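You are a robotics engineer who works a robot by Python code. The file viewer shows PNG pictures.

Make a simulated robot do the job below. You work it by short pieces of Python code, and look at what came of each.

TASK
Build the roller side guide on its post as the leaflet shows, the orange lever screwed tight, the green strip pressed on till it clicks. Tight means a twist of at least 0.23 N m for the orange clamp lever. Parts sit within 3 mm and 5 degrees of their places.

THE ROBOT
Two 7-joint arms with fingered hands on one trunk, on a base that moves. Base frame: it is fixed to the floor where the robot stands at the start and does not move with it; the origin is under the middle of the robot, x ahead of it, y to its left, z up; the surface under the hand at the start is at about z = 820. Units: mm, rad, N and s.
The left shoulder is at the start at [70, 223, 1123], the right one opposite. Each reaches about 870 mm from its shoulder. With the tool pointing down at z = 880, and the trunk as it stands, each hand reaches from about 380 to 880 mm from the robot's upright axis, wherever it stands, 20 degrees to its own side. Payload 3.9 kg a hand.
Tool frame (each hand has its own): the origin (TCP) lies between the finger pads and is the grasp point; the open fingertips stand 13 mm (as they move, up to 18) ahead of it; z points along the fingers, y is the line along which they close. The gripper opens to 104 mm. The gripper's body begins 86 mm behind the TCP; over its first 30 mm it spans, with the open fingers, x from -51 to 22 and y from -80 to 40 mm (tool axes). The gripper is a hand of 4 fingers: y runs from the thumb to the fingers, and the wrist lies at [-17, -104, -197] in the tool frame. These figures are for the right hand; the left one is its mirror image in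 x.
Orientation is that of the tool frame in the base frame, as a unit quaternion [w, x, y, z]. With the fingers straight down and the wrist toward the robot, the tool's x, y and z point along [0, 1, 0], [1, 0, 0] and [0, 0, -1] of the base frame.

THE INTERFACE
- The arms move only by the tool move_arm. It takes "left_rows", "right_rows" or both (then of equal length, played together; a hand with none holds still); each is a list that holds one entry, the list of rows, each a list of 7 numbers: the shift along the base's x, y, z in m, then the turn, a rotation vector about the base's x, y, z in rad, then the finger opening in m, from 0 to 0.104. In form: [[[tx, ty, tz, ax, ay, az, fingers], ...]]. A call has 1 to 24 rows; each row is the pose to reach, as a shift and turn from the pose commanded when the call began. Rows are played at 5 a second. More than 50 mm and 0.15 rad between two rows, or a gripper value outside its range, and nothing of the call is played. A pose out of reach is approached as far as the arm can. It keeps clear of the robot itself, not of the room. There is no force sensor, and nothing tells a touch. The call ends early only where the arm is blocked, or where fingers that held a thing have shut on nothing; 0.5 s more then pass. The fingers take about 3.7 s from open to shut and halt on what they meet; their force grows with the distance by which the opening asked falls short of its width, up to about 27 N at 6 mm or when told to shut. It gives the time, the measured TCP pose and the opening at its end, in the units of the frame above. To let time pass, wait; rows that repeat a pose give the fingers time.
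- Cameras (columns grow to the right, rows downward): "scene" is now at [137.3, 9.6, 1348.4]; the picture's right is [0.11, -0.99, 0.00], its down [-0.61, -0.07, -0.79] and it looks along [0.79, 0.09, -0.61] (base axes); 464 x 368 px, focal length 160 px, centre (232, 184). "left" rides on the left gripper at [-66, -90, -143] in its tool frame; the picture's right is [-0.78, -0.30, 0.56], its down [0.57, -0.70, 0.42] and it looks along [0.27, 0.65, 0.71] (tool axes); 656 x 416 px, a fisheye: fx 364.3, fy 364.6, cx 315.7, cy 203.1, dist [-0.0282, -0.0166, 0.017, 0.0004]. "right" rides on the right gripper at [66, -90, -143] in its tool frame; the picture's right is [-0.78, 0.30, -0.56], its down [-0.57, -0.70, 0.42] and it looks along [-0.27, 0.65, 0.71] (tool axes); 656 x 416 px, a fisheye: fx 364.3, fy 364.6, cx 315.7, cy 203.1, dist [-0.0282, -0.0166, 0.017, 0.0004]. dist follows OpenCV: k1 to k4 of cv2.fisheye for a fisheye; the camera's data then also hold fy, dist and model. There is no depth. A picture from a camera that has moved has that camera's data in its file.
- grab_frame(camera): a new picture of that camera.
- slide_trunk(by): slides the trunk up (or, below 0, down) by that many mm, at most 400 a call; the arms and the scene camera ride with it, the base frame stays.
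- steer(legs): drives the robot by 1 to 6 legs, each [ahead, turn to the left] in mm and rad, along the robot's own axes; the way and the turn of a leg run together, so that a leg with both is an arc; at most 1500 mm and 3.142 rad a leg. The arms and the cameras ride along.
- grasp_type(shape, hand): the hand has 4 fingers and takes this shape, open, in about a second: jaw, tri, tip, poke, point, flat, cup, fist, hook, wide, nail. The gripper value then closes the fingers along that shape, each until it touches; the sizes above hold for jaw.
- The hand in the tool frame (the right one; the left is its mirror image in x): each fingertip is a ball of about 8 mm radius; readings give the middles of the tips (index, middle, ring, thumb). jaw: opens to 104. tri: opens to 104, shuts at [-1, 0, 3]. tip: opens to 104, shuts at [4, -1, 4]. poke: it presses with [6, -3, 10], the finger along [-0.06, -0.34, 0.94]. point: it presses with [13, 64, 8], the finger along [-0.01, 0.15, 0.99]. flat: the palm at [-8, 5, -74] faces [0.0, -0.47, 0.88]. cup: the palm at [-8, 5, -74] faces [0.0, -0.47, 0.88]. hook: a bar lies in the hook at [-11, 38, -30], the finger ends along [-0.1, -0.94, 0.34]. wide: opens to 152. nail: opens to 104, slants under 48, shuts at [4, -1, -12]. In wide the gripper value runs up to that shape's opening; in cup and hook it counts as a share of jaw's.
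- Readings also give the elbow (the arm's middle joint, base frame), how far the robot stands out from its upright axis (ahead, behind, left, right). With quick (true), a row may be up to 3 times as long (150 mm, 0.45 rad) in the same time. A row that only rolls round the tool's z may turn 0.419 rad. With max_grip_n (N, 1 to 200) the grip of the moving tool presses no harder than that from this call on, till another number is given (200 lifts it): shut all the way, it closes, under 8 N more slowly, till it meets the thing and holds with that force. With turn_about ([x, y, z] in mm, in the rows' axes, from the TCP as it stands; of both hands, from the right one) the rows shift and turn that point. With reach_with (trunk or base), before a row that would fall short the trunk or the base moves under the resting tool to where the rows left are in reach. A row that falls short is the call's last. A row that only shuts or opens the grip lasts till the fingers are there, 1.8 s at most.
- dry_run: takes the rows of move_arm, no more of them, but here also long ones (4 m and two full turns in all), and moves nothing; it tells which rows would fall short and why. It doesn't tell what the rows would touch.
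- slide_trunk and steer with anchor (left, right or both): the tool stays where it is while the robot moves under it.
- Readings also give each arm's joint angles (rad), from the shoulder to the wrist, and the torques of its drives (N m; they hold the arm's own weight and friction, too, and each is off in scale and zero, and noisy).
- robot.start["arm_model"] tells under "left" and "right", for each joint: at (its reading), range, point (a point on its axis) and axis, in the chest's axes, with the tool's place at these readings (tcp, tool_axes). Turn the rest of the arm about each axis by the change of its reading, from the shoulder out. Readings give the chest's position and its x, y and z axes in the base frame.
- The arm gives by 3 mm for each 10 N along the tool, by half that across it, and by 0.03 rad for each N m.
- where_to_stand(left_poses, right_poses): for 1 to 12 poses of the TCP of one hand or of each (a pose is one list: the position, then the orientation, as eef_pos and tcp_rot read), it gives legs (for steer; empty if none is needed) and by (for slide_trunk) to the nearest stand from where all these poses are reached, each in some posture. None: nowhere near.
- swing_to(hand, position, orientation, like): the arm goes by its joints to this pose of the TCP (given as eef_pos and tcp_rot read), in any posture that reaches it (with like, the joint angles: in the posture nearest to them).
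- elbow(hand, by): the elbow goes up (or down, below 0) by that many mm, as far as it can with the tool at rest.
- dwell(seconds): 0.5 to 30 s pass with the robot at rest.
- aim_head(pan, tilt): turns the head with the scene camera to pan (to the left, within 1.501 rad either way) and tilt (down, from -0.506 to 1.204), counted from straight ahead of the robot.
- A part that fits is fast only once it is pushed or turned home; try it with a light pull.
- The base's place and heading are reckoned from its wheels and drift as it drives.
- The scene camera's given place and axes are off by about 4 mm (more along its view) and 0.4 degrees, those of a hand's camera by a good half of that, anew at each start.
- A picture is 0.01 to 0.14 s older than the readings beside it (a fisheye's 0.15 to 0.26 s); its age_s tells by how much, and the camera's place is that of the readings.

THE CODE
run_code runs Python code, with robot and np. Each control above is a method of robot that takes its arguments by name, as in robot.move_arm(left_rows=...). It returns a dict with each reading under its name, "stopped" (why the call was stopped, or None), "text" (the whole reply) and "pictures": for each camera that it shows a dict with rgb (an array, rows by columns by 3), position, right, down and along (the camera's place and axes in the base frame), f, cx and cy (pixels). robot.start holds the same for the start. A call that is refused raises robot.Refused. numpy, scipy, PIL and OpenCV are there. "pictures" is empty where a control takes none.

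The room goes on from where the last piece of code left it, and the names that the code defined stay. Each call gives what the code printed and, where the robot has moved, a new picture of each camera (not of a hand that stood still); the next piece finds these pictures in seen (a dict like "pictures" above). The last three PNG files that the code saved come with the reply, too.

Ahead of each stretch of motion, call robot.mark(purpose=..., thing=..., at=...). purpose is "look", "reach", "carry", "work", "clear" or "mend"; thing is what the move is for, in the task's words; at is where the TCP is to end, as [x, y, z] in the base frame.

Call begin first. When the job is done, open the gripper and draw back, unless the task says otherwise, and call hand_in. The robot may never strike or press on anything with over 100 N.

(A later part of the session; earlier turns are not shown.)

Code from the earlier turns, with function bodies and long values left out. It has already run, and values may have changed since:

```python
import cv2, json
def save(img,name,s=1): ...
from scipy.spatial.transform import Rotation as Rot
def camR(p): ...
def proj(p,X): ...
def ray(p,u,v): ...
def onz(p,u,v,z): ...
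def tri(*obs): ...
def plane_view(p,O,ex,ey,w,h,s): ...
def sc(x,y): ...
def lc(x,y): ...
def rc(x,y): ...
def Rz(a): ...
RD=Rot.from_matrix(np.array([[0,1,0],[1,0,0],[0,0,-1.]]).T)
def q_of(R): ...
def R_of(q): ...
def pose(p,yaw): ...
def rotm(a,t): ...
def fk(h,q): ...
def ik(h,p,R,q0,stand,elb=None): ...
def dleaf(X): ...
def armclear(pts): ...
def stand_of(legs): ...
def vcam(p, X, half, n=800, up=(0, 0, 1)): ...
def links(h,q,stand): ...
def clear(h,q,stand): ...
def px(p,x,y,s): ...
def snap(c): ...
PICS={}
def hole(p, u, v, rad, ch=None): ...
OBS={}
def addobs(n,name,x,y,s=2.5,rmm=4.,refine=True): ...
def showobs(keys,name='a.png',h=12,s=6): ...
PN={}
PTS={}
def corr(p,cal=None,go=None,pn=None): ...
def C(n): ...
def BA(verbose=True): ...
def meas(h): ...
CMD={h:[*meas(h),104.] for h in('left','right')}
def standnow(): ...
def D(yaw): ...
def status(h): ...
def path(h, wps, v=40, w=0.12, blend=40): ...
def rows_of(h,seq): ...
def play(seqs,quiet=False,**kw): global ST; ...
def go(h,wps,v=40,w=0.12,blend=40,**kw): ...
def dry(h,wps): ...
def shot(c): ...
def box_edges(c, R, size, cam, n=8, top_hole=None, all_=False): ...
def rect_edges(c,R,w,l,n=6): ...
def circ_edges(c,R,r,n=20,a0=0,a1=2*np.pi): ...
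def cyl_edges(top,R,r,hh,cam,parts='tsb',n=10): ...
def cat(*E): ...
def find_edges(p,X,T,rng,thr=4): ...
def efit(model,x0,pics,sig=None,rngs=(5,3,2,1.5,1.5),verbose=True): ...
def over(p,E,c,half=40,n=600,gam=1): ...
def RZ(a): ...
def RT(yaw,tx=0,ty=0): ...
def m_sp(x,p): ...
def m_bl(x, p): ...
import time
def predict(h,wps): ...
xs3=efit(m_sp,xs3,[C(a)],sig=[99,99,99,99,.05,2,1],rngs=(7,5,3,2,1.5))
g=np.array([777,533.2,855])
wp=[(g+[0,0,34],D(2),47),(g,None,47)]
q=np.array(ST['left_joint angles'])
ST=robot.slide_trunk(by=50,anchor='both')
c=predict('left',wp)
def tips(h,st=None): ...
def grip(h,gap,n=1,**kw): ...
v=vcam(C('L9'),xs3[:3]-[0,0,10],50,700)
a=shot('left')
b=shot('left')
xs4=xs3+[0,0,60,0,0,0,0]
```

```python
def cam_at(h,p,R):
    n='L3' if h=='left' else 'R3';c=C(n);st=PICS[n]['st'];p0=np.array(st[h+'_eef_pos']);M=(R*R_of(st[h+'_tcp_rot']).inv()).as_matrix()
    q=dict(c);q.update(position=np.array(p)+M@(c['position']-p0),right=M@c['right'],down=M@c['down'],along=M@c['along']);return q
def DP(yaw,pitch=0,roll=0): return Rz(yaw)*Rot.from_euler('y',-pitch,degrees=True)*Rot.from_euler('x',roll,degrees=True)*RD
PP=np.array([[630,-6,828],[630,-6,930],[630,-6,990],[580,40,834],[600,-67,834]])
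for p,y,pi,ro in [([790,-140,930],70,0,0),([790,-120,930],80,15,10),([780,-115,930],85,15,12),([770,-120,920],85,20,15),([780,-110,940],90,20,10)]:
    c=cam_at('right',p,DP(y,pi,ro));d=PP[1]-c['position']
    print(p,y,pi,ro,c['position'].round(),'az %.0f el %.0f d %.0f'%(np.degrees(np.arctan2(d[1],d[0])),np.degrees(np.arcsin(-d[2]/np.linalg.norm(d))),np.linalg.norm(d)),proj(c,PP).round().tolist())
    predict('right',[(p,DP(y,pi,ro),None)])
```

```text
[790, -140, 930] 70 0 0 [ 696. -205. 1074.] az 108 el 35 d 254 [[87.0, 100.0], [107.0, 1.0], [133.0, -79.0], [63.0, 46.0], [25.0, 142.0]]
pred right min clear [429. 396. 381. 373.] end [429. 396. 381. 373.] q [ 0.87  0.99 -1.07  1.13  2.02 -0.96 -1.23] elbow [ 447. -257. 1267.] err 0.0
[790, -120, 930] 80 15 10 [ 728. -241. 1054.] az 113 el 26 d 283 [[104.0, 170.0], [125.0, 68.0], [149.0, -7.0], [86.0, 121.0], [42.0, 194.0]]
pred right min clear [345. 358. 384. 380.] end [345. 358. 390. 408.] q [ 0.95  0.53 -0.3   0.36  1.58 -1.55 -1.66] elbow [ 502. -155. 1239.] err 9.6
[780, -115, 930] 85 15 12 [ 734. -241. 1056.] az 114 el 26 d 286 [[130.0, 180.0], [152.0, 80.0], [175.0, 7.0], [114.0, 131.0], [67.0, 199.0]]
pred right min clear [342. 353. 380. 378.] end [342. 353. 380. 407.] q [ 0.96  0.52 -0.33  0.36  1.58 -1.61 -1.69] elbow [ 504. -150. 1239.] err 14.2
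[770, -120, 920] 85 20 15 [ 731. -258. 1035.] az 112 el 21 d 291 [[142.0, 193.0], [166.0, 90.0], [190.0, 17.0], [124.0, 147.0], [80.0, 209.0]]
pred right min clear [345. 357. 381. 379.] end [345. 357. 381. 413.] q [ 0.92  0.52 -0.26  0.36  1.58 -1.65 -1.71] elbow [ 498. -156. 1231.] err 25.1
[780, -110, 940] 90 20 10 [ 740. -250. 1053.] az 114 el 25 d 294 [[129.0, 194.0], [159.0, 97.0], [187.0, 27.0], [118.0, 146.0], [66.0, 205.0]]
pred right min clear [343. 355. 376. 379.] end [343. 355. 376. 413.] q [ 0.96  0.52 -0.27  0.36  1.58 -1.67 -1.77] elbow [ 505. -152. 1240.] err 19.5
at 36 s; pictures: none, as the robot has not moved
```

```python
for p,y,pi,ro in [([750,-115,925],75,10,8),([745,-110,930],75,12,10),([750,-105,935],80,10,10),([755,-105,930],70,12,15),([760,-100,930],65,10,20)]:
    c=cam_at('right',p,DP(y,pi,ro));d=PP[1]-c['position']
    print(p,y,pi,ro,c['position'].round(),'az %.0f el %.0f d %.0f'%(np.degrees(np.arctan2(d[1],d[0])),np.degrees(np.arcsin(-d[2]/np.linalg.norm(d))),np.linalg.norm(d)),proj(c,PP).round().tolist())
    predict('right',[(p,DP(y,pi,ro),None)])
    print((p+DP(y,pi,ro).apply([[12,45,3],[0,-45,1]])).round())
```

```text
[750, -115, 925] 75 10 8 [ 676. -217. 1059.] az 102 el 31 d 251 [[129.0, 174.0], [156.0, 71.0], [185.0, -10.0], [102.0, 118.0], [69.0, 210.0]]
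pred right min clear [429. 399. 363. 374.] end [429. 406. 363. 378.] q [ 0.8   0.95 -0.97  1.06  2.2  -1.14 -1.4 ] elbow [ 440. -255. 1248.] err 0.0
[[ 750.  -69.  932.]
 [ 738. -158.  916.]]
[745, -110, 930] 75 12 10 [ 674. -218. 1061.] az 102 el 31 d 253 [[133.0, 193.0], [156.0, 91.0], [183.0, 11.0], [104.0, 139.0], [74.0, 231.0]]
pred right min clear [429. 399. 360. 374.] end [429. 409. 360. 379.] q [ 0.79  0.94 -0.95  1.04  2.23 -1.18 -1.41] elbow [ 440. -254. 1247.] err 0.0
[[ 745.  -64.  939.]
 [ 733. -152.  920.]]
[750, -105, 935] 80 10 10 [ 690. -214. 1070.] az 106 el 33 d 258 [[141.0, 190.0], [163.0, 93.0], [189.0, 15.0], [117.0, 135.0], [79.0, 223.0]]
pred right min clear [416. 398. 357. 374.] end [416. 401. 357. 379.] q [ 0.85  0.89 -0.97  0.97  2.19 -1.26 -1.43] elbow [ 456. -239. 1250.] err 0.0
[[ 746.  -59.  942.]
 [ 742. -148.  926.]]
[755, -105, 930] 70 12 15 [ 688. -212. 1064.] az 106 el 32 d 252 [[117.0, 214.0], [124.0, 109.0], [139.0, 25.0], [84.0, 162.0], [61.0, 258.0]]
pred right min clear [417. 399. 366. 373.] end [417. 406. 366. 377.] q [ 0.83  0.87 -0.94  0.91  2.24 -1.23 -1.34] elbow [ 454. -237. 1243.] err 0.0
[[ 758.  -59.  940.]
 [ 740. -146.  920.]]
[760, -100, 930] 65 10 20 [ 698. -202. 1070.] az 109 el 34 d 251 [[111.0, 235.0], [102.0, 133.0], [102.0, 48.0], [74.0, 186.0], [61.0, 287.0]]
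pred right min clear [407. 399. 367. 371.] end [407. 401. 367. 371.] q [ 0.86  0.83 -0.96  0.84  2.23 -1.24 -1.24] elbow [ 464. -225. 1243.] err 0.0
[[ 767.  -55.  939.]
 [ 741. -140.  921.]]
at 36 s; pictures: none, as the robot has not moved
```

```python
wp=[([790,480,1000],D(0),None),([770,150,1020],D(5),None),([630,-6,1005],D(10.5),None),([630,-6,982],D(10.5),None)]
WATCH=([755,-110,930],DP(70,12,15),None)
if predict('left',wp)>80:
    robot.mark(purpose="carry",thing="spacer",at=[630,-6,982])
    play({'left':path('left',wp,v=40,blend=50),'right':path('right',[WATCH],v=15,w=.05)})
```

```text
pred left min clear [108.  97.  97. 142.] end [108. 107. 160. 239.] q [ 1.13  0.12 -1.55  1.59  0.48 -1.63  1.97] elbow [ 509.  339. 1222.] err 0.0
left t 40.5 stopped None pos [629.6  -5.7 980.8] ypr [10.14 -0.18  0.15] err [-0.4  0.3 -1.2] [ 0.18 -0.15 -0.36] gap 26.4
   tips [[-9.0, 22.2, 4.4], [10.5, 20.9, 3.9], [29.7, -3.9, -65.0], [-0.6, -22.4, 2.9]]
   q [ 1.133  0.12  -1.559  1.599  0.487 -1.627  1.979] tau [14.11, -0.62, 8.47, 2.37, -1.66, 0.04, 0.11] elbow [508.8, 336.8, 1224.8] chest [ 168.5  161.6 1349.5   -0. ] clear [110. 109. 159. 239.]
right t 40.5 stopped None pos [ 754.8 -111.1  928.9] ypr [ 69.92 -12.11  15.28] err [-0.2 -1.1 -1.1] [ 0.2   0.22 -0.02] gap 103.6
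   tips [[12.3, 58.8, 2.8], [-11.5, 60.3, 3.7], [-35.1, 60.0, -0.3], [-0.3, -59.9, 0.7]]
   q [ 0.831  0.862 -0.932  0.88   2.232 -1.246 -1.358] tau [16.99, 7.29, 5.69, 2.77, 0.38, -0.18, -0.03] elbow [458.1, -234.0, 1241.3] chest [ 168.5  161.6 1349.5   -0. ] clear [417. 409. 371. 383.]
at 40 s; pictures: scene, right, left
```

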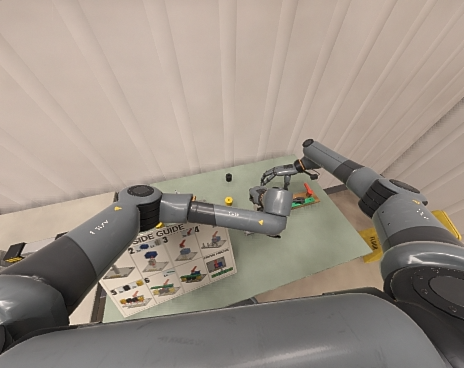

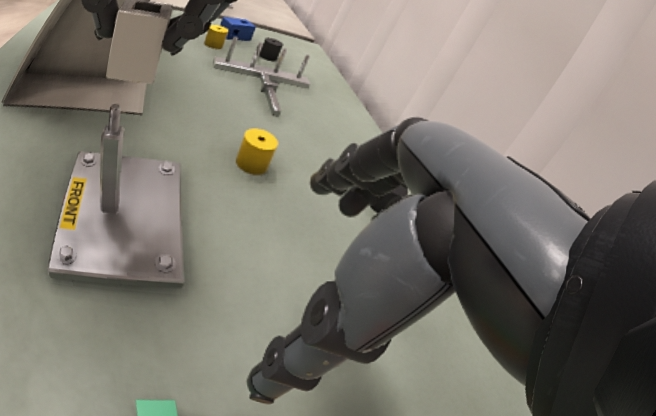

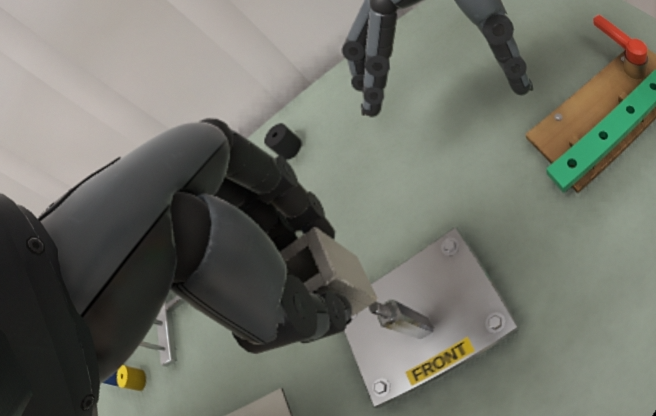

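```python
a=shot('left');b=shot('right')
save(PICS[a]['rgb'],'a.png',2.5);save(PICS[b]['rgb'],'b.png',2.5)
c0=[630,-6,945]
save(np.hstack([over(C(a),None,c0,60,800),over(C(b),None,c0,60,800)]),'c.png')
predict('left',[([630,-6,865],None,None)])
```

```text
pic L12
pic R4
pred left min clear [ 68.  68. 136. 226.] end [ 68.  68. 136. 226.] q [ 1.01 -0.   -1.74  1.27  0.4  -1.38  2.05] elbow [ 480.  315. 1186.] err 0.0
at 40 s; pictures: a.png, b.png, c.png
```

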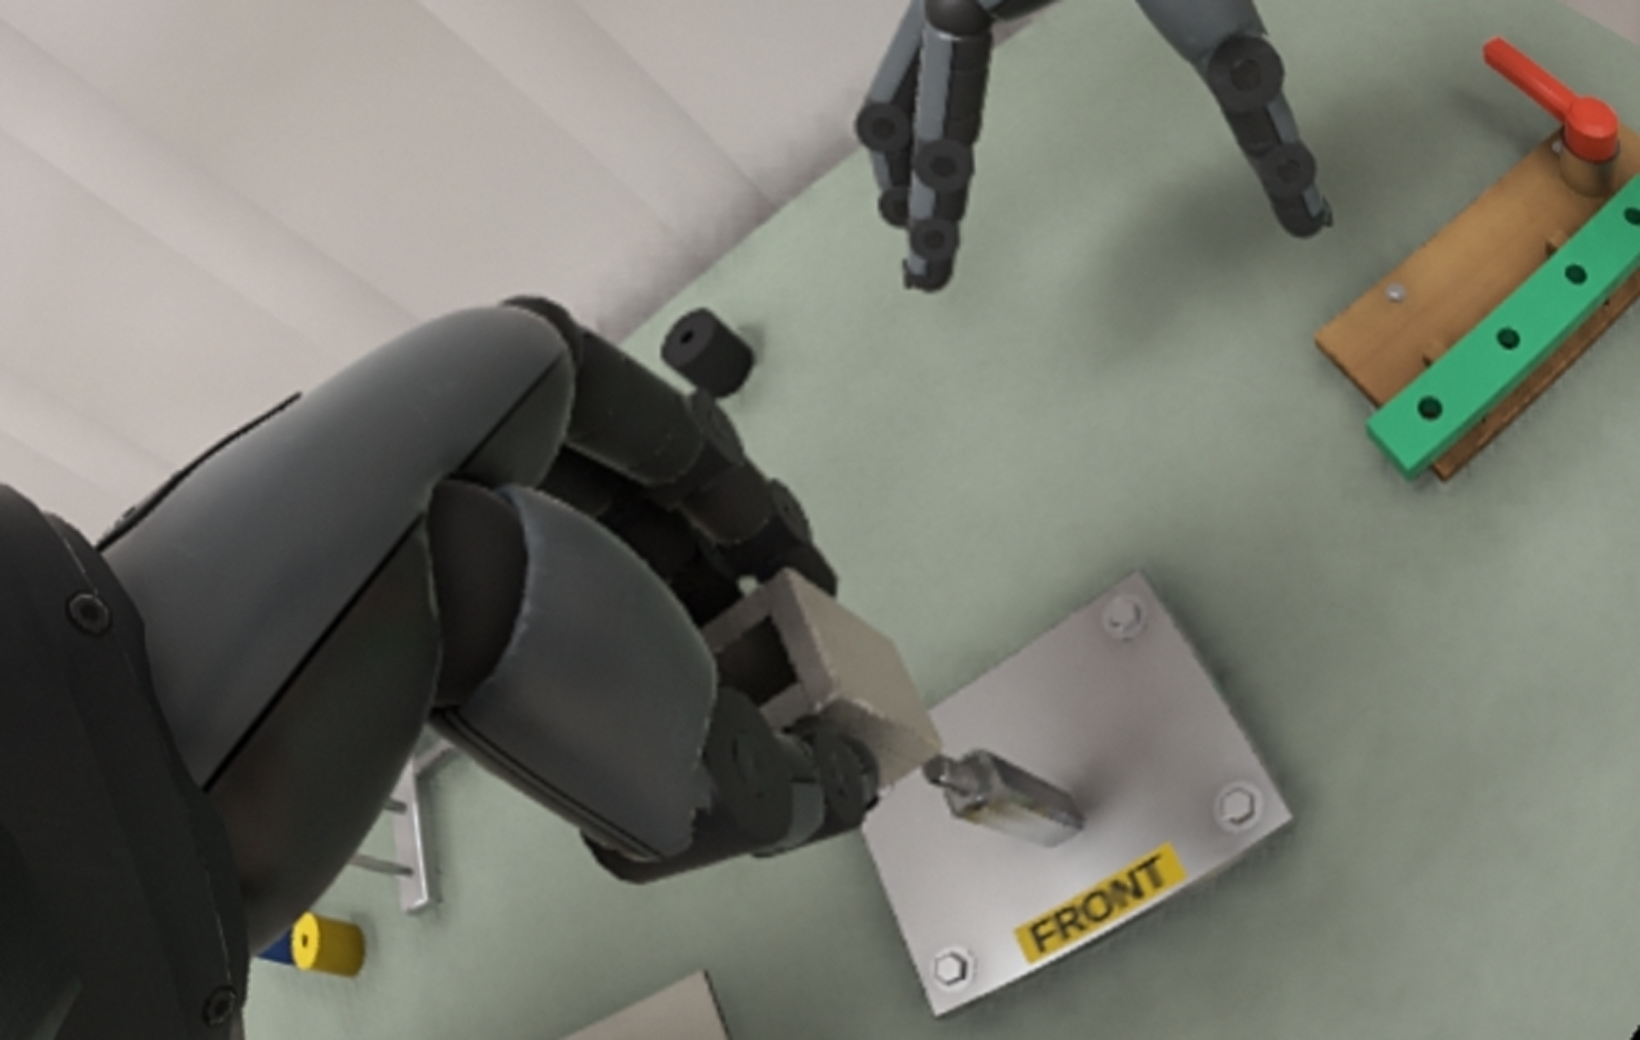

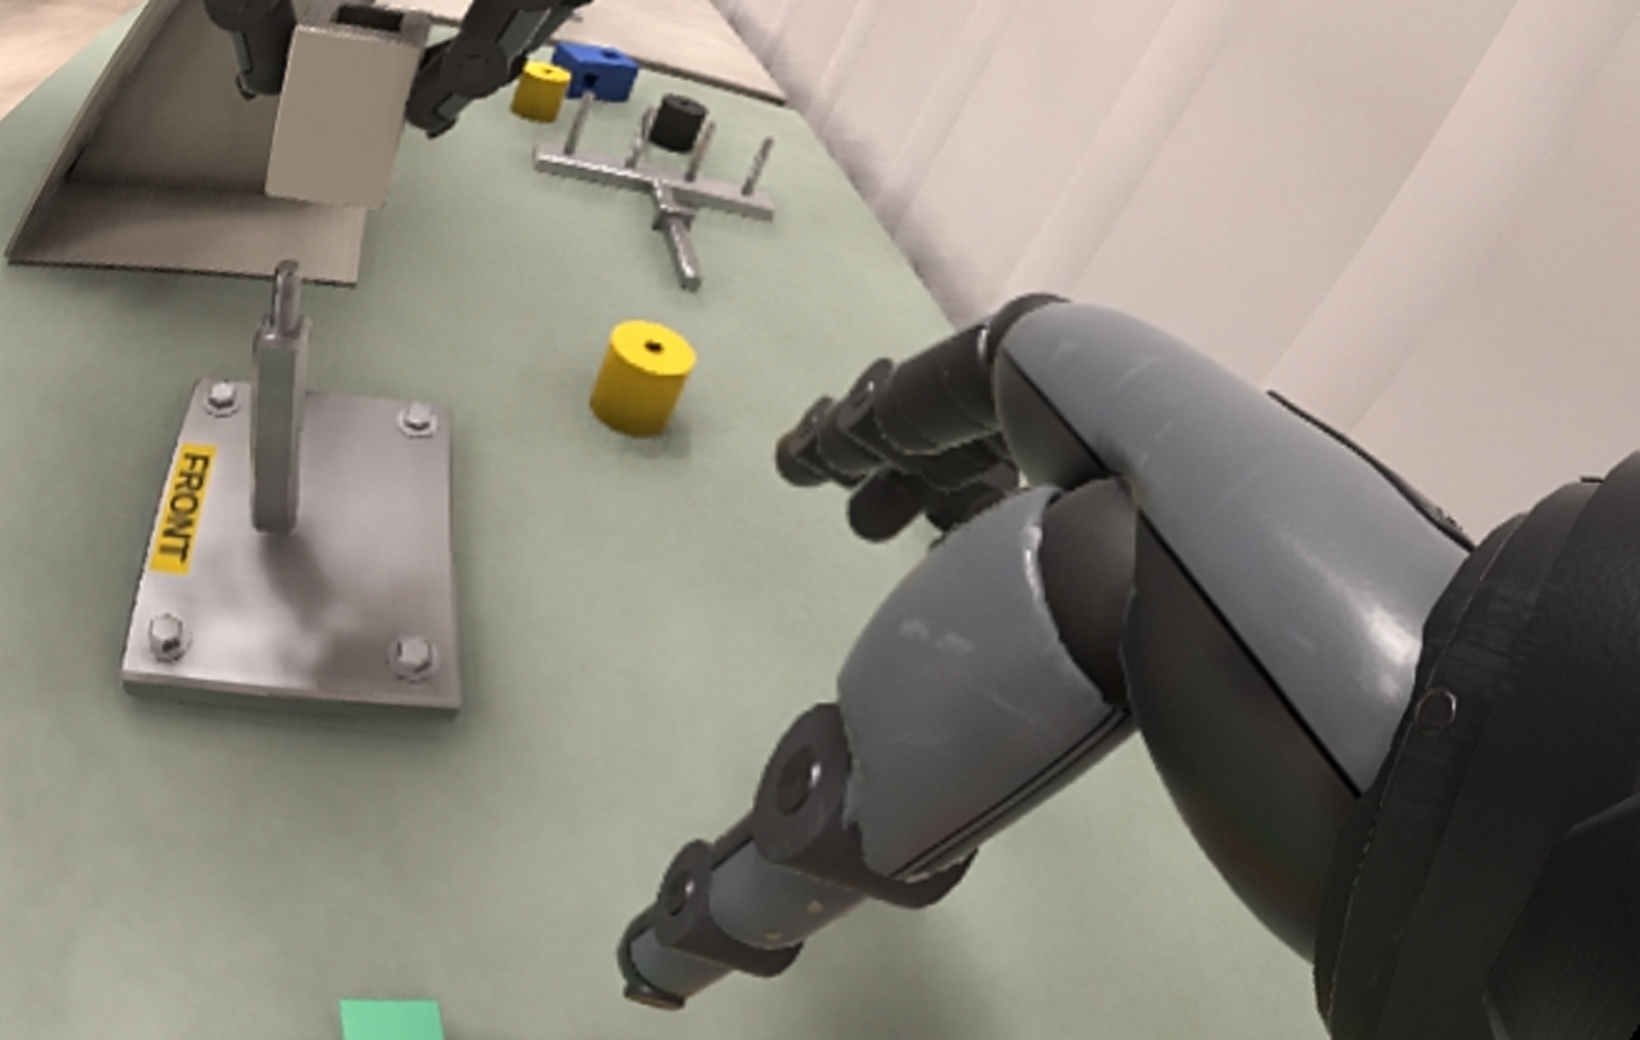

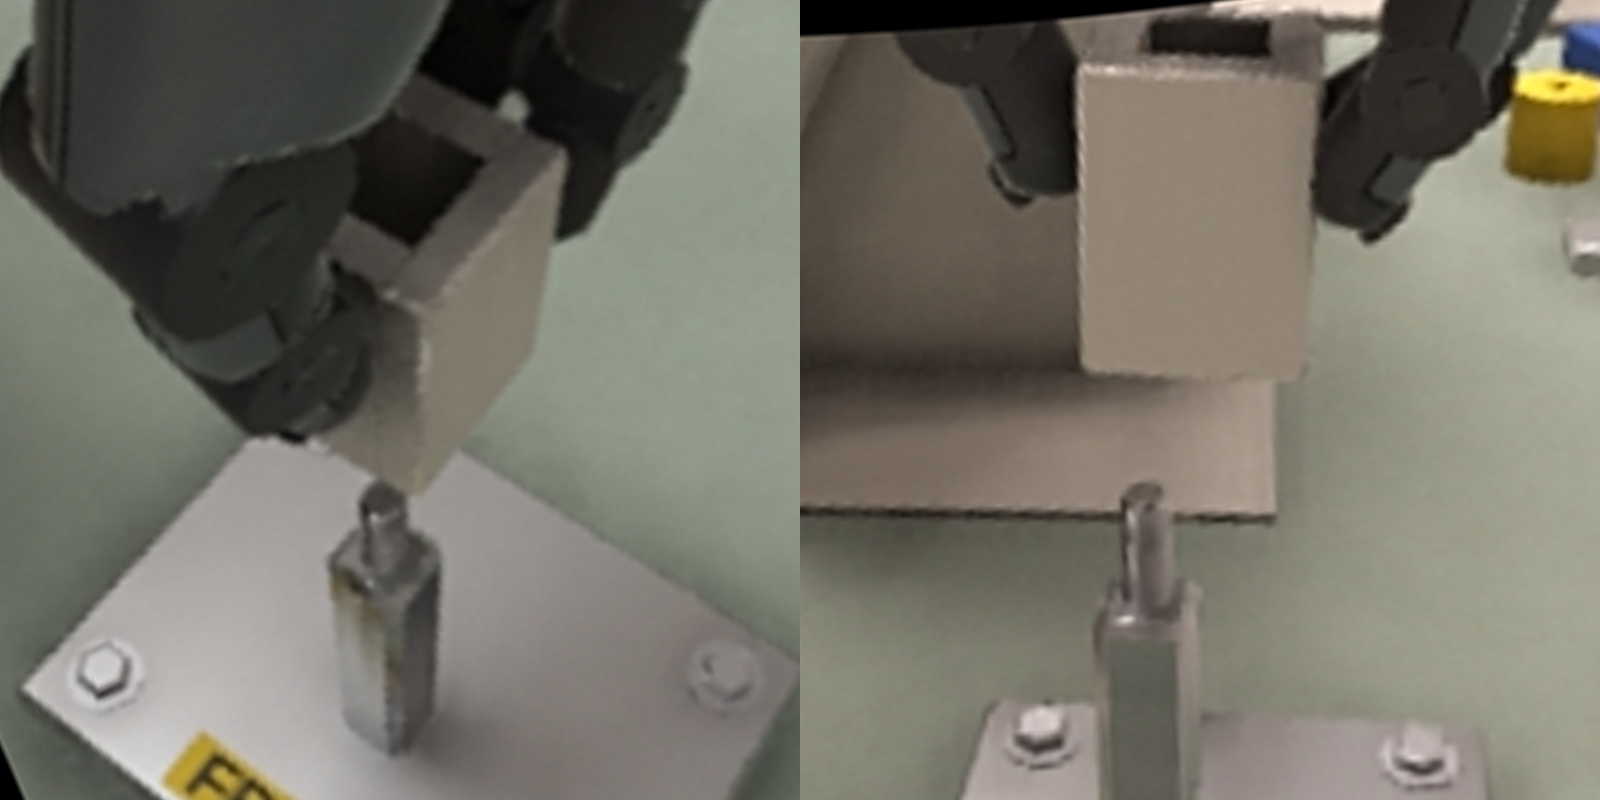

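```python
def auto(n,names):
    for k in names:
        u,v=proj(C(n),PTS[k]);d=np.linalg.norm(PTS[k]-PICS[n]['position'])
        uv=hole(PICS[n],u,v,max(1.6,(4.3 if k[0]=='s' else 4)*364/d));OBS[(n,k)]=uv;print(n,k,np.round(np.array(uv)-[u,v],1),end='; ')
    print()
for n in('L5','L6'): PN.pop(n)
del OBS[('L4','b2')]
auto('L5',['b2']);auto('L8',['b2','y2']);auto('L9',['b2']);auto('L11',['b2']);auto('L12',['b1','s1','s2','s3','y2']);auto('R4',['y1','y2'])
for k,(x,y) in dict(pFL=(951,968),pFR=(1237,804),pBR=(1123,613)).items(): addobs('L12',k,x,y,refine=False)
for k,(x,y) in dict(pFL=(222,393),pBL=(418,415),pFR=(165,632),pBR=(414,652)).items(): addobs('R4',k,x,y,refine=False)
BA()
showobs([k for k in OBS if k[0] in('L5','L8','L9','L11','L12','R4','R3')],'a.png')
def m_plate(x,p):
    R=RZ(x[3]);return cat(box_edges(x[:3]-[0,0,x[6]/2],R,x[4:7],p['position'],n=14),rect_edges(x[:3]+R@[x[7],0,0.1],R,x[8],x[9]))
pc=np.mean([PTS[k] for k in('pFL','pFR','pBL','pBR')],0)
xp=efit(m_plate,[pc[0],pc[1],828,10.4,110,140,8,-43,14,60],[C(n) for n in('L12','R4','R3','R0')])
save(np.hstack([over(C(n),m_plate(xp,C(n)),xp[:3],95,550) for n in('L12','R4','R3')]),'b.png')
def m_post(x,p):
    # x: centre, z of shoulder, half width of silhouette, stud radius, stud height
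    R=RZ(xp[3]);top=np.array(x[:3]);l=R.T@(p['position']-top);a=np.arctan2(l[1],l[0]);nn=np.array([-np.sin(a),np.cos(a),0])
    E=[cyl_edges(top+[0,0,x[5]],R,x[4],x[5]-6,p['position'],'s',6)]
    for s in(-1,1):
        q=s*(np.sign(nn)*(x[3]-x[6])+nn*x[6]);E.append((top+R@q-np.linspace(3,68,14)[:,None]*[0,0,1],np.tile([0,0,1.],(14,1))))
    return cat(*E)
t=tri(px(C('L12'),937,769,2.5),px(C('R4'),288,267,2.5));print(t)
xq=efit(m_post,[t[0][0],t[0][1],906,8,4,20,2],[C(n) for n in('L12','R4','R3')],sig=[9,9,.01,1,1,.01,1],rngs=(3,2,1.5))
save(np.hstack([over(C(n),m_post(xq,C(n)),xq[:3]-[0,0,25],55,550) for n in('L12','R4','R3')]),'c.png')
print(RZ(xp[3]).T@(xq[:3]-xp[:3]))
```

```text
L5 b2 [-1.8 -1.1]; 
L8 b2 [-3.3 -2. ]; L8 y2 [-3.1 -2.2]; 
L9 b2 [ 0.9 -0.9]; 
L11 b2 [-2.3  2.2]; 
L12 b1 [1.8 0.5]; L12 s1 [-1.4 -0.9]; L12 s2 [-1.4 -0.7]; L12 s3 [-1.9 -0.7]; L12 y2 [ 2.6 -0.6]; 
R4 y1 [-0.   0.1]; R4 y2 [ 0.5 -0.3]; 
L0 rms 0.34 []
L1 rms 0.32 [('BR', [-0.3, -1.2])]
L11 rms 0.11 []
L12 rms 0.21 []
L2 rms 0.11 []
L3 rms 0.12 []
L5 rms 0.08 []
L8 rms 0.10 []
L9 rms 0.06 []
R0 rms 0.27 [('BR', [-0.5, 0.9])]
R1 rms 0.13 []
R2 rms 0.24 []
R3 rms 0.21 []
R4 rms 0.26 []
left [ 0.616  0.594 -3.542] [ 0.003 -0.125  0.04 ] +- [1.23  1.164 1.275]
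right [ 0.058  3.394 -2.01 ] [ 0.107  0.037 -0.188] +- [1.13  1.195 1.268]
{0: array([-4.064, -1.937, -0.002])}
BR [419.6 110.1 820.6] [1.1 1.  2.3]
TR [ 566.3  145.1 1083.8] [1.  0.8 1.7]
b1 [916.6  98.8 855.7] [0.8 0.7 1.7]
b2 [765.4 475.5 855.8] [0.9 0.8 1.7]
pBL [660.1  54.9 835. ] [0.8 0.9 1.7]
pBR [680.3 -53.2 835. ] [0.8 0.8 1.7]
pFL [581.4  39.9 835.1] [0.9 0.9 1.7]
pFR [601.8 -68.1 834.9] [0.9 0.8 1.7]
s1 [ 690.8 -185.6  844.7] [0.8 0.9 1.8]
s2 [ 698.9 -228.8  844.6] [0.8 0.9 1.8]
s3 [ 706.9 -272.3  844.6] [0.8 1.  1.8]
y1 [749.1 113.1 855.7] [0.8 0.8 1.7]
y2 [653.8 455.  855.7] [1.  0.9 1.7]
fit [631.02  -6.63 831.05  10.5  106.25 136.51  15.5  -45.98  14.3   59.71] sd [0.05 0.08 0.12 0.06 0.11 0.14 0.32 0.1  0.17 0.18] med px 0.30 n 420
(array([621.154,  -8.483, 927.573]), [array([-0.4, -0.3]), array([-0.4,  0.2])])
fit [621.26  -8.44 906.     8.05   3.85  20.     3.53] sd [0.05 0.08 0.01 0.1  0.08 0.01 0.42] med px 0.18 n 111
[-9.928 -0.001 74.95 ]
at 40 s; pictures: a.png, b.png, c.png
```

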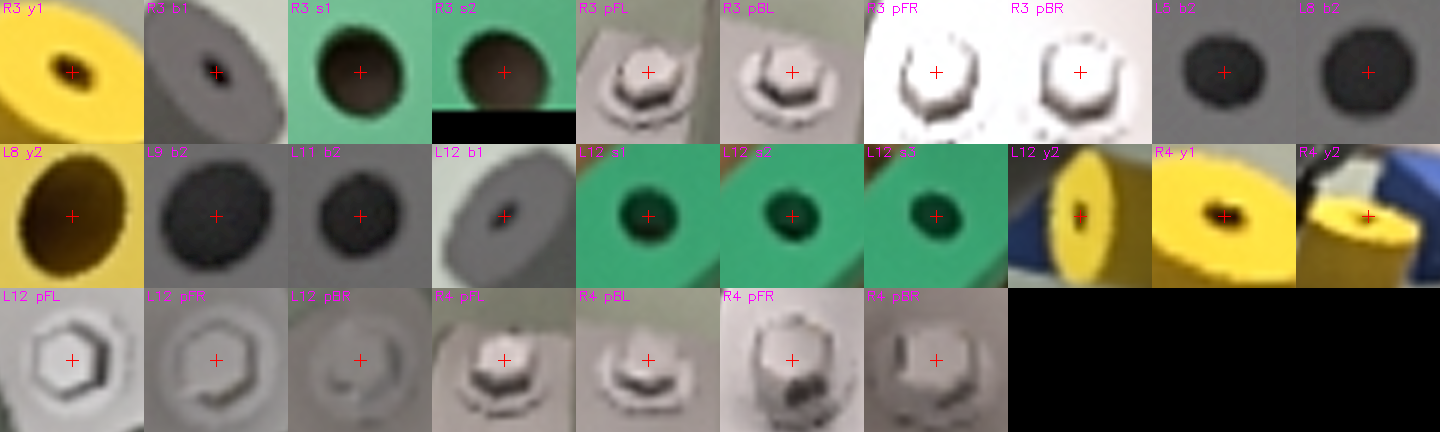

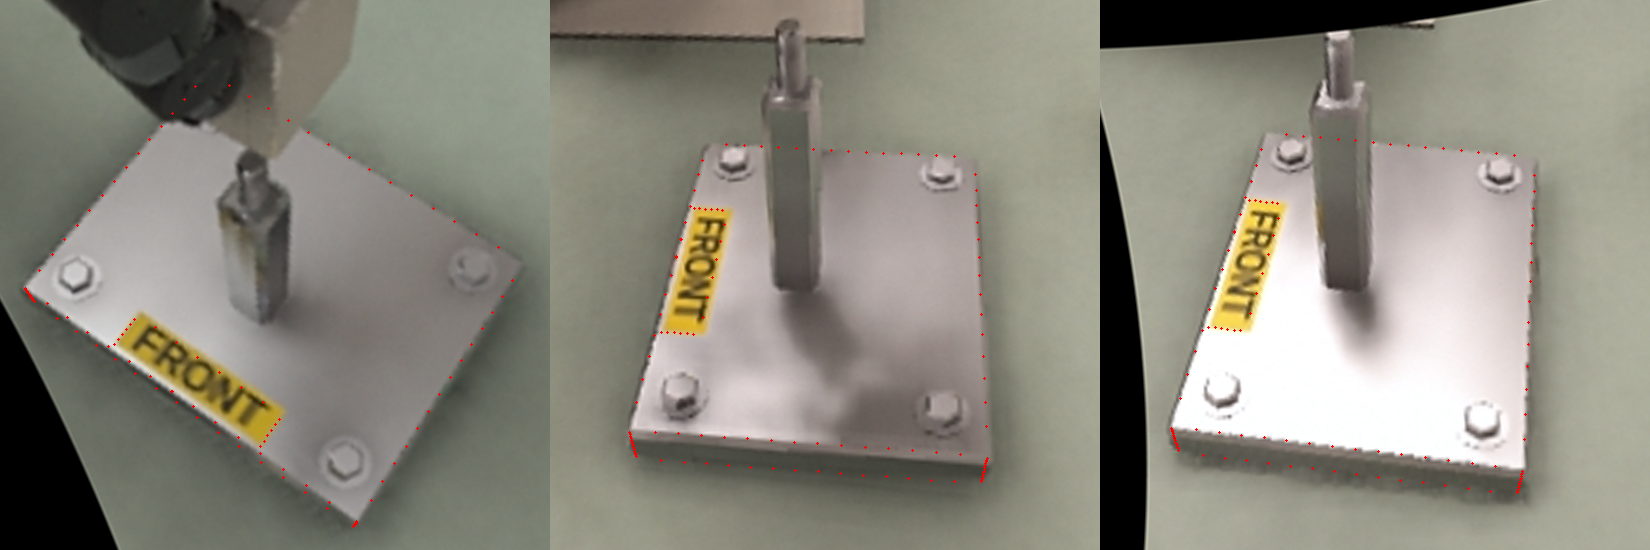

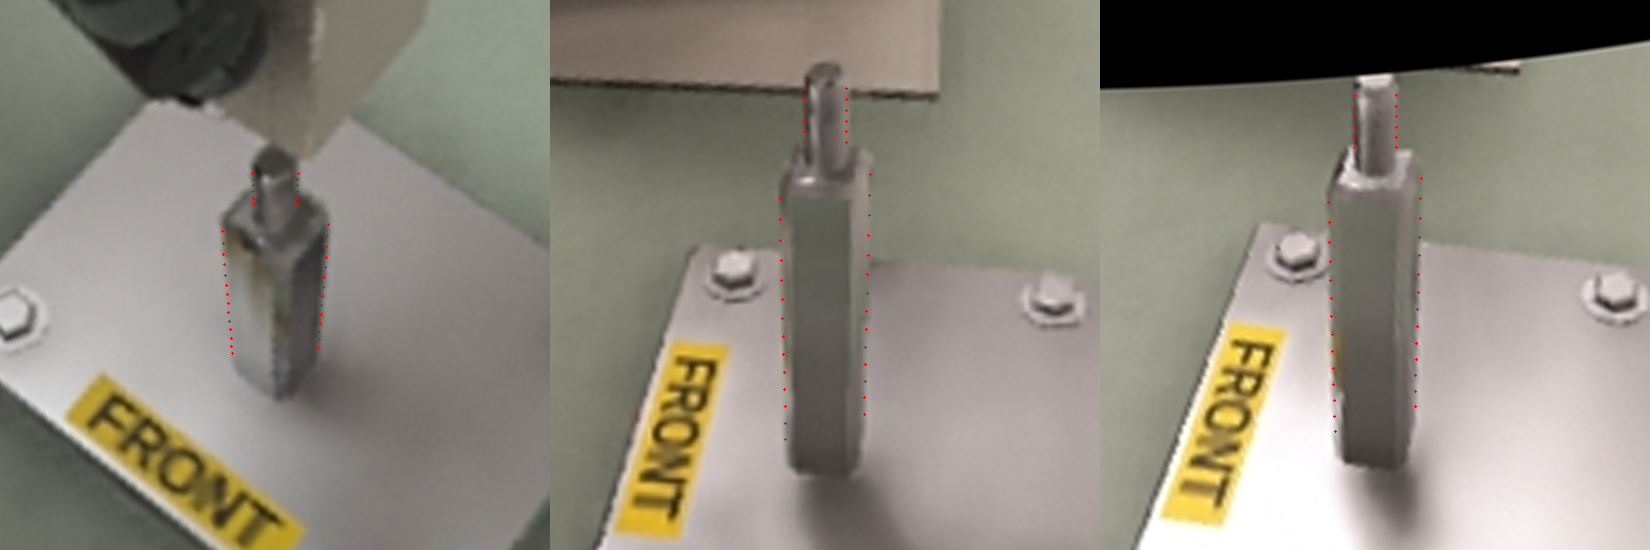

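```python
POST=np.array([621.26,-8.44]);YAW=10.5
def polymask(p,polys,s=2.5):
    m=np.zeros(p['rgb'].shape[:2],np.uint8)
    for P_ in polys: cv2.fillPoly(m,[np.round(np.array(P_)/s).astype(np.int32)],1)
    q=dict(p);q['mask']=m;return q
THL=[[(430,480),(560,480),(700,600),(725,660),(725,685),(760,705),(785,725),(830,712),(875,745),(888,785),(870,835),(640,890),(430,710)]]
def m_sp6(x,p):
    R=RT(x[3],x[4],x[5]);return cat(box_edges(x[:3]+R[:,2]*x[7]/2,R,[x[6],x[6],x[7]],p['position'],n=12),rect_edges(x[:3]+R[:,2]*x[7],R,17.4,17.4))
pl=polymask(C('L12'),THL);pr=C('R4')
x6=efit(m_sp6,[629.5,-6,949,10.5,0,0,31.5,45],[pl,pr],sig=[99,99,99,9,9,9,1,2],rngs=(6,4,3,2,1.5,1.5))
save(np.hstack([over(p,m_sp6(x6,p),x6[:3]+[0,0,20],42,800) for p in(pl,pr)]),'a.png')
```

```text
fit [631.17  -0.94 944.4   10.74  -1.38   0.18  32.19  46.99] sd [1.41 1.38 3.17 0.37 0.56 0.6  0.46 1.59] med px 0.37 n 152
at 40 s; pictures: a.png
```

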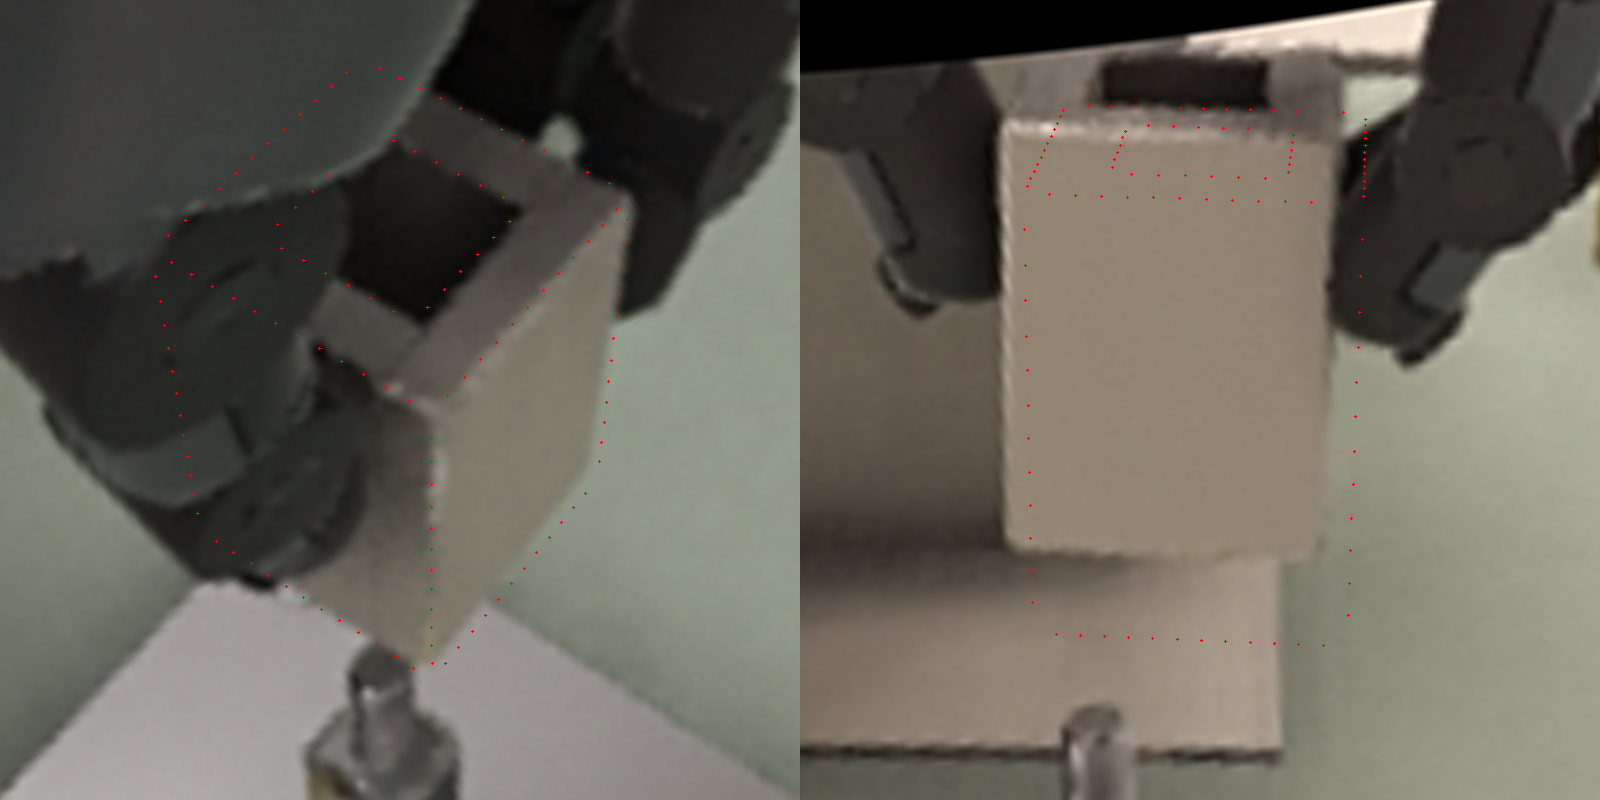

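```python
vl,vr=[vcam(p,x6[:3]+[0,0,20],42,800) for p in(pl,pr)]
K=[]
for a_,b_ in [((438,412),(203,124)),((630,205),(538,142)),((428,668),(208,547)),((588,478),(522,559))]:
    t=tri((vl,*a_),(vr,*b_));print(t);K.append(t[0])
c=np.mean(K[2:],0)+RZ(10.5)@[0,16,0]
x6=efit(m_sp6,[*c,10.5,0,0,31.8,45],[pl,pr],sig=[99,99,99,9,9,9,1,2],rngs=(3,2,1.5,1.5))
save(np.hstack([over(p,m_sp6(x6,p),x6[:3]+[0,0,20],42,800) for p in(pl,pr)]),'a.png')
print(meas('left')[0],PN['L12'],PN['R4'])
```

```text
(array([616.764, -21.565, 998.651]), [array([  3.1, -14.3]), array([-10.2,   8.2])])
(array([646.963, -15.443, 997.094]), [array([  4.7, -17.4]), array([-12.9,  12.3])])
(array([616.019, -21.737, 954.882]), [array([ 1.5, -8.6]), array([-7.2,  4.9])])
(array([646.17 , -15.549, 953.744]), [array([  3.5, -16.2]), array([-14.3,  11.1])])
fit [625.93  -5.06 956.65  11.5    0.75  -0.01  30.65  47.07] sd [1.7  1.79 3.81 0.35 0.62 0.64 0.6  1.69] med px 0.29 n 72
[629.6  -5.7 980.8] [-0.341  0.065  1.601  0.001 -0.    -0.001] [-0.134 -0.186  0.096 -0.001 -0.     0.   ]
at 40 s; pictures: a.png
```

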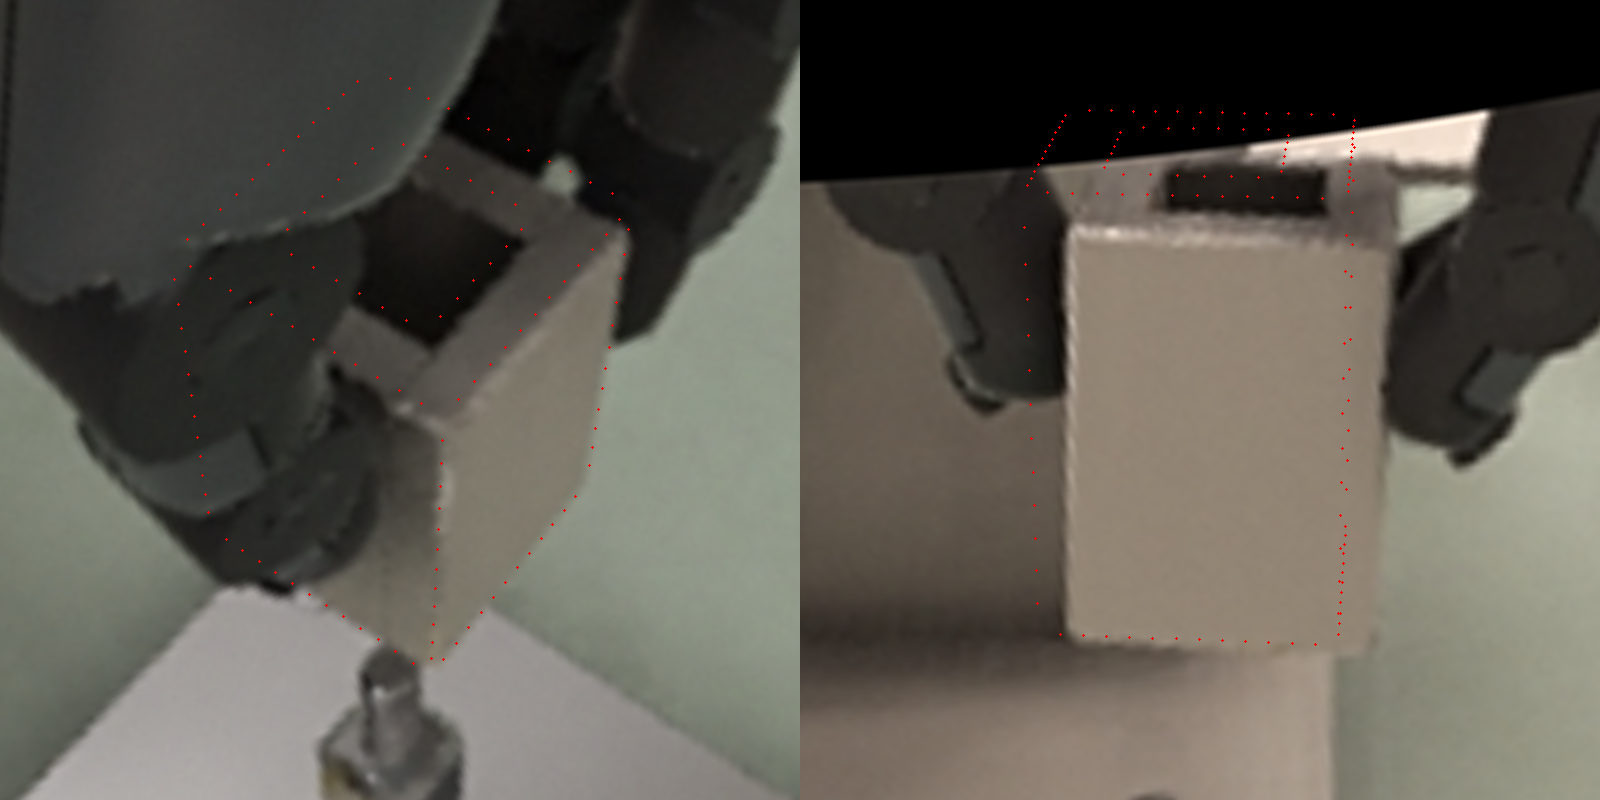

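```python
def box_edges(c,R,size,cam,n=8,r=0.,inner=True):
    h=np.array(size)/2.;lc_=R.T@(cam-c);X=[];T=[];ts=np.linspace(-.85,.85,n)
    for ax in range(3):
        a,b=[k for k in range(3) if k!=ax]
        for sa in(-1,1):
            for sb in(-1,1):
                va,vb=sa*lc_[a]-h[a],sb*lc_[b]-h[b];vis=max(va,vb)>0
                if min(va,vb)>0: nn=np.array([.707,.707]);vis=inner
                else: nn=np.abs([vb,va]);nn=nn/np.linalg.norm(nn)
                p=np.zeros((n,3));p[:,ax]=ts*h[ax];p[:,a]=sa*(h[a]-r+r*nn[0]);p[:,b]=sb*(h[b]-r+r*nn[1])
                X.append(c+p@R.T);T.append(np.tile(R[:,ax]*vis,(n,1)))
    return np.vstack(X),np.vstack(T)
_fe=find_edges
def find_edges(p,X,T,rng,thr=4):
    e,nn,ok=_fe(p,X,T,rng,thr);return e,nn,ok&(np.abs(T).sum(1)>0)
def over(p,E,c,half=40,n=600,gam=1):
    v=vcam(p,c,half,n);im=v['rgb'].copy()
    if gam!=1: im=(255*(im/255.)**gam).astype(np.uint8)
    if E is not None:
        for uv in proj(v,E[0][np.abs(E[1]).sum(1)>0]): cv2.circle(im,(int(round(uv[0])),int(round(uv[1]))),1,(255,0,0),-1)
    return im
def m_sp6(x,p):
    R=RT(x[3],x[4],x[5]);return cat(box_edges(x[:3]+R[:,2]*x[7]/2,R,[x[6],x[6],x[7]],p['position'],n=12,r=1.5,inner=False),rect_edges(x[:3]+R[:,2]*x[7],R,17.2,17.2))
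x6=efit(m_sp6,[*c,10.5,0,0,31.8,45],[pl,pr],sig=[99,99,99,9,9,9,1,2],rngs=(4,3,2,1.5,1.5))
save(np.hstack([over(p,m_sp6(x6,p),x6[:3]+[0,0,20],42,800) for p in(pl,pr)]),'a.png')
```

```text
fit [628.16  -3.63 954.63  13.65  -0.75   1.94  31.89  44.74] sd [0.21 0.16 0.12 0.47 0.3  0.31 0.13 0.19] med px 0.30 n 104
at 40 s; pictures: a.png
```

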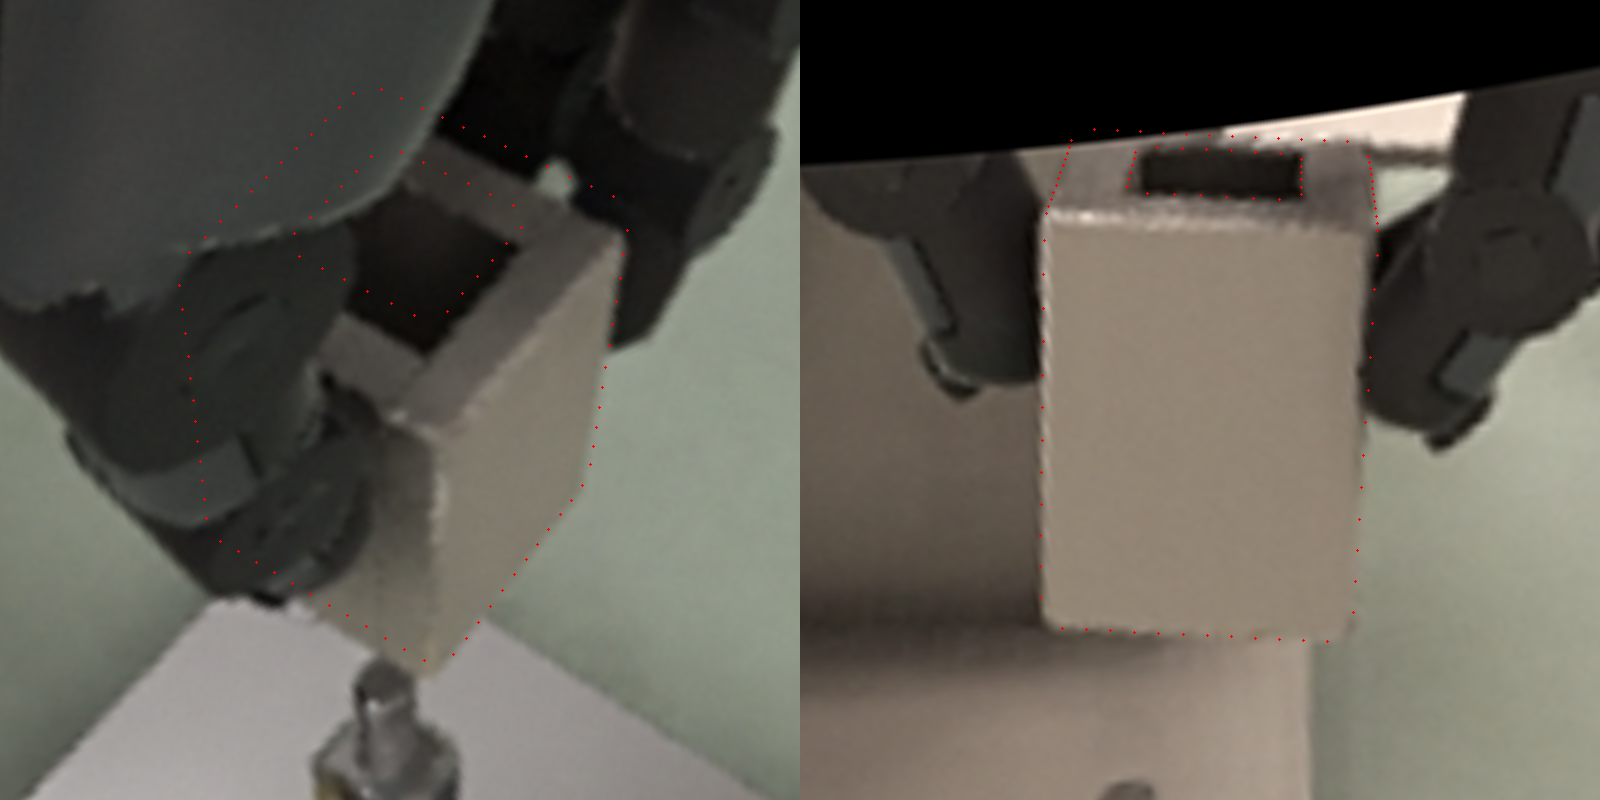

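```python
xl=efit(m_sp6,[631.17,-0.94,944.4,10.7,0,0,32,45],[pl],sig=[99,99,99,9,9,9,.02,2],rngs=(5,4,3,2,1.5,1.5))
xr=efit(m_sp6,[628.16,-3.63,954.63,11,0,1,32,45],[pr],sig=[99,99,99,9,9,9,.02,2],rngs=(4,3,2,1.5,1.5))
print(tri((pl,*proj(pl,xl[:3])),(pr,*proj(pr,xr[:3]))))
tl=xl[:3]+RT(*xl[3:6])[:,2]*xl[7];tr_=xr[:3]+RT(*xr[3:6])[:,2]*xr[7]
print(tri((pl,*proj(pl,tl)),(pr,*proj(pr,tr_))))
save(np.hstack([over(p,m_sp6(x,p),x6[:3]+[0,0,20],42,800) for p,x in((pl,xl),(pr,xr))]),'a.png')
```

```text
fit [628.23  -2.39 950.63  12.16   1.33   0.59  32.    45.83] sd [0.92 0.82 2.03 0.46 0.48 0.58 0.02 1.2 ] med px 0.11 n 51
fit [628.6   -2.04 954.15  11.19   0.33   1.26  32.    44.93] sd [0.34 0.89 0.44 0.58 0.63 0.36 0.02 0.29] med px 0.15 n 73
(array([627.926,  -3.078, 953.77 ]), [array([-1.6, -1.2]), array([-1.5,  0.9])])
(array([628.925,  -3.681, 998.444]), [array([-2.2, -1.8]), array([-1.9,  1.2])])
at 40 s; pictures: a.png
```

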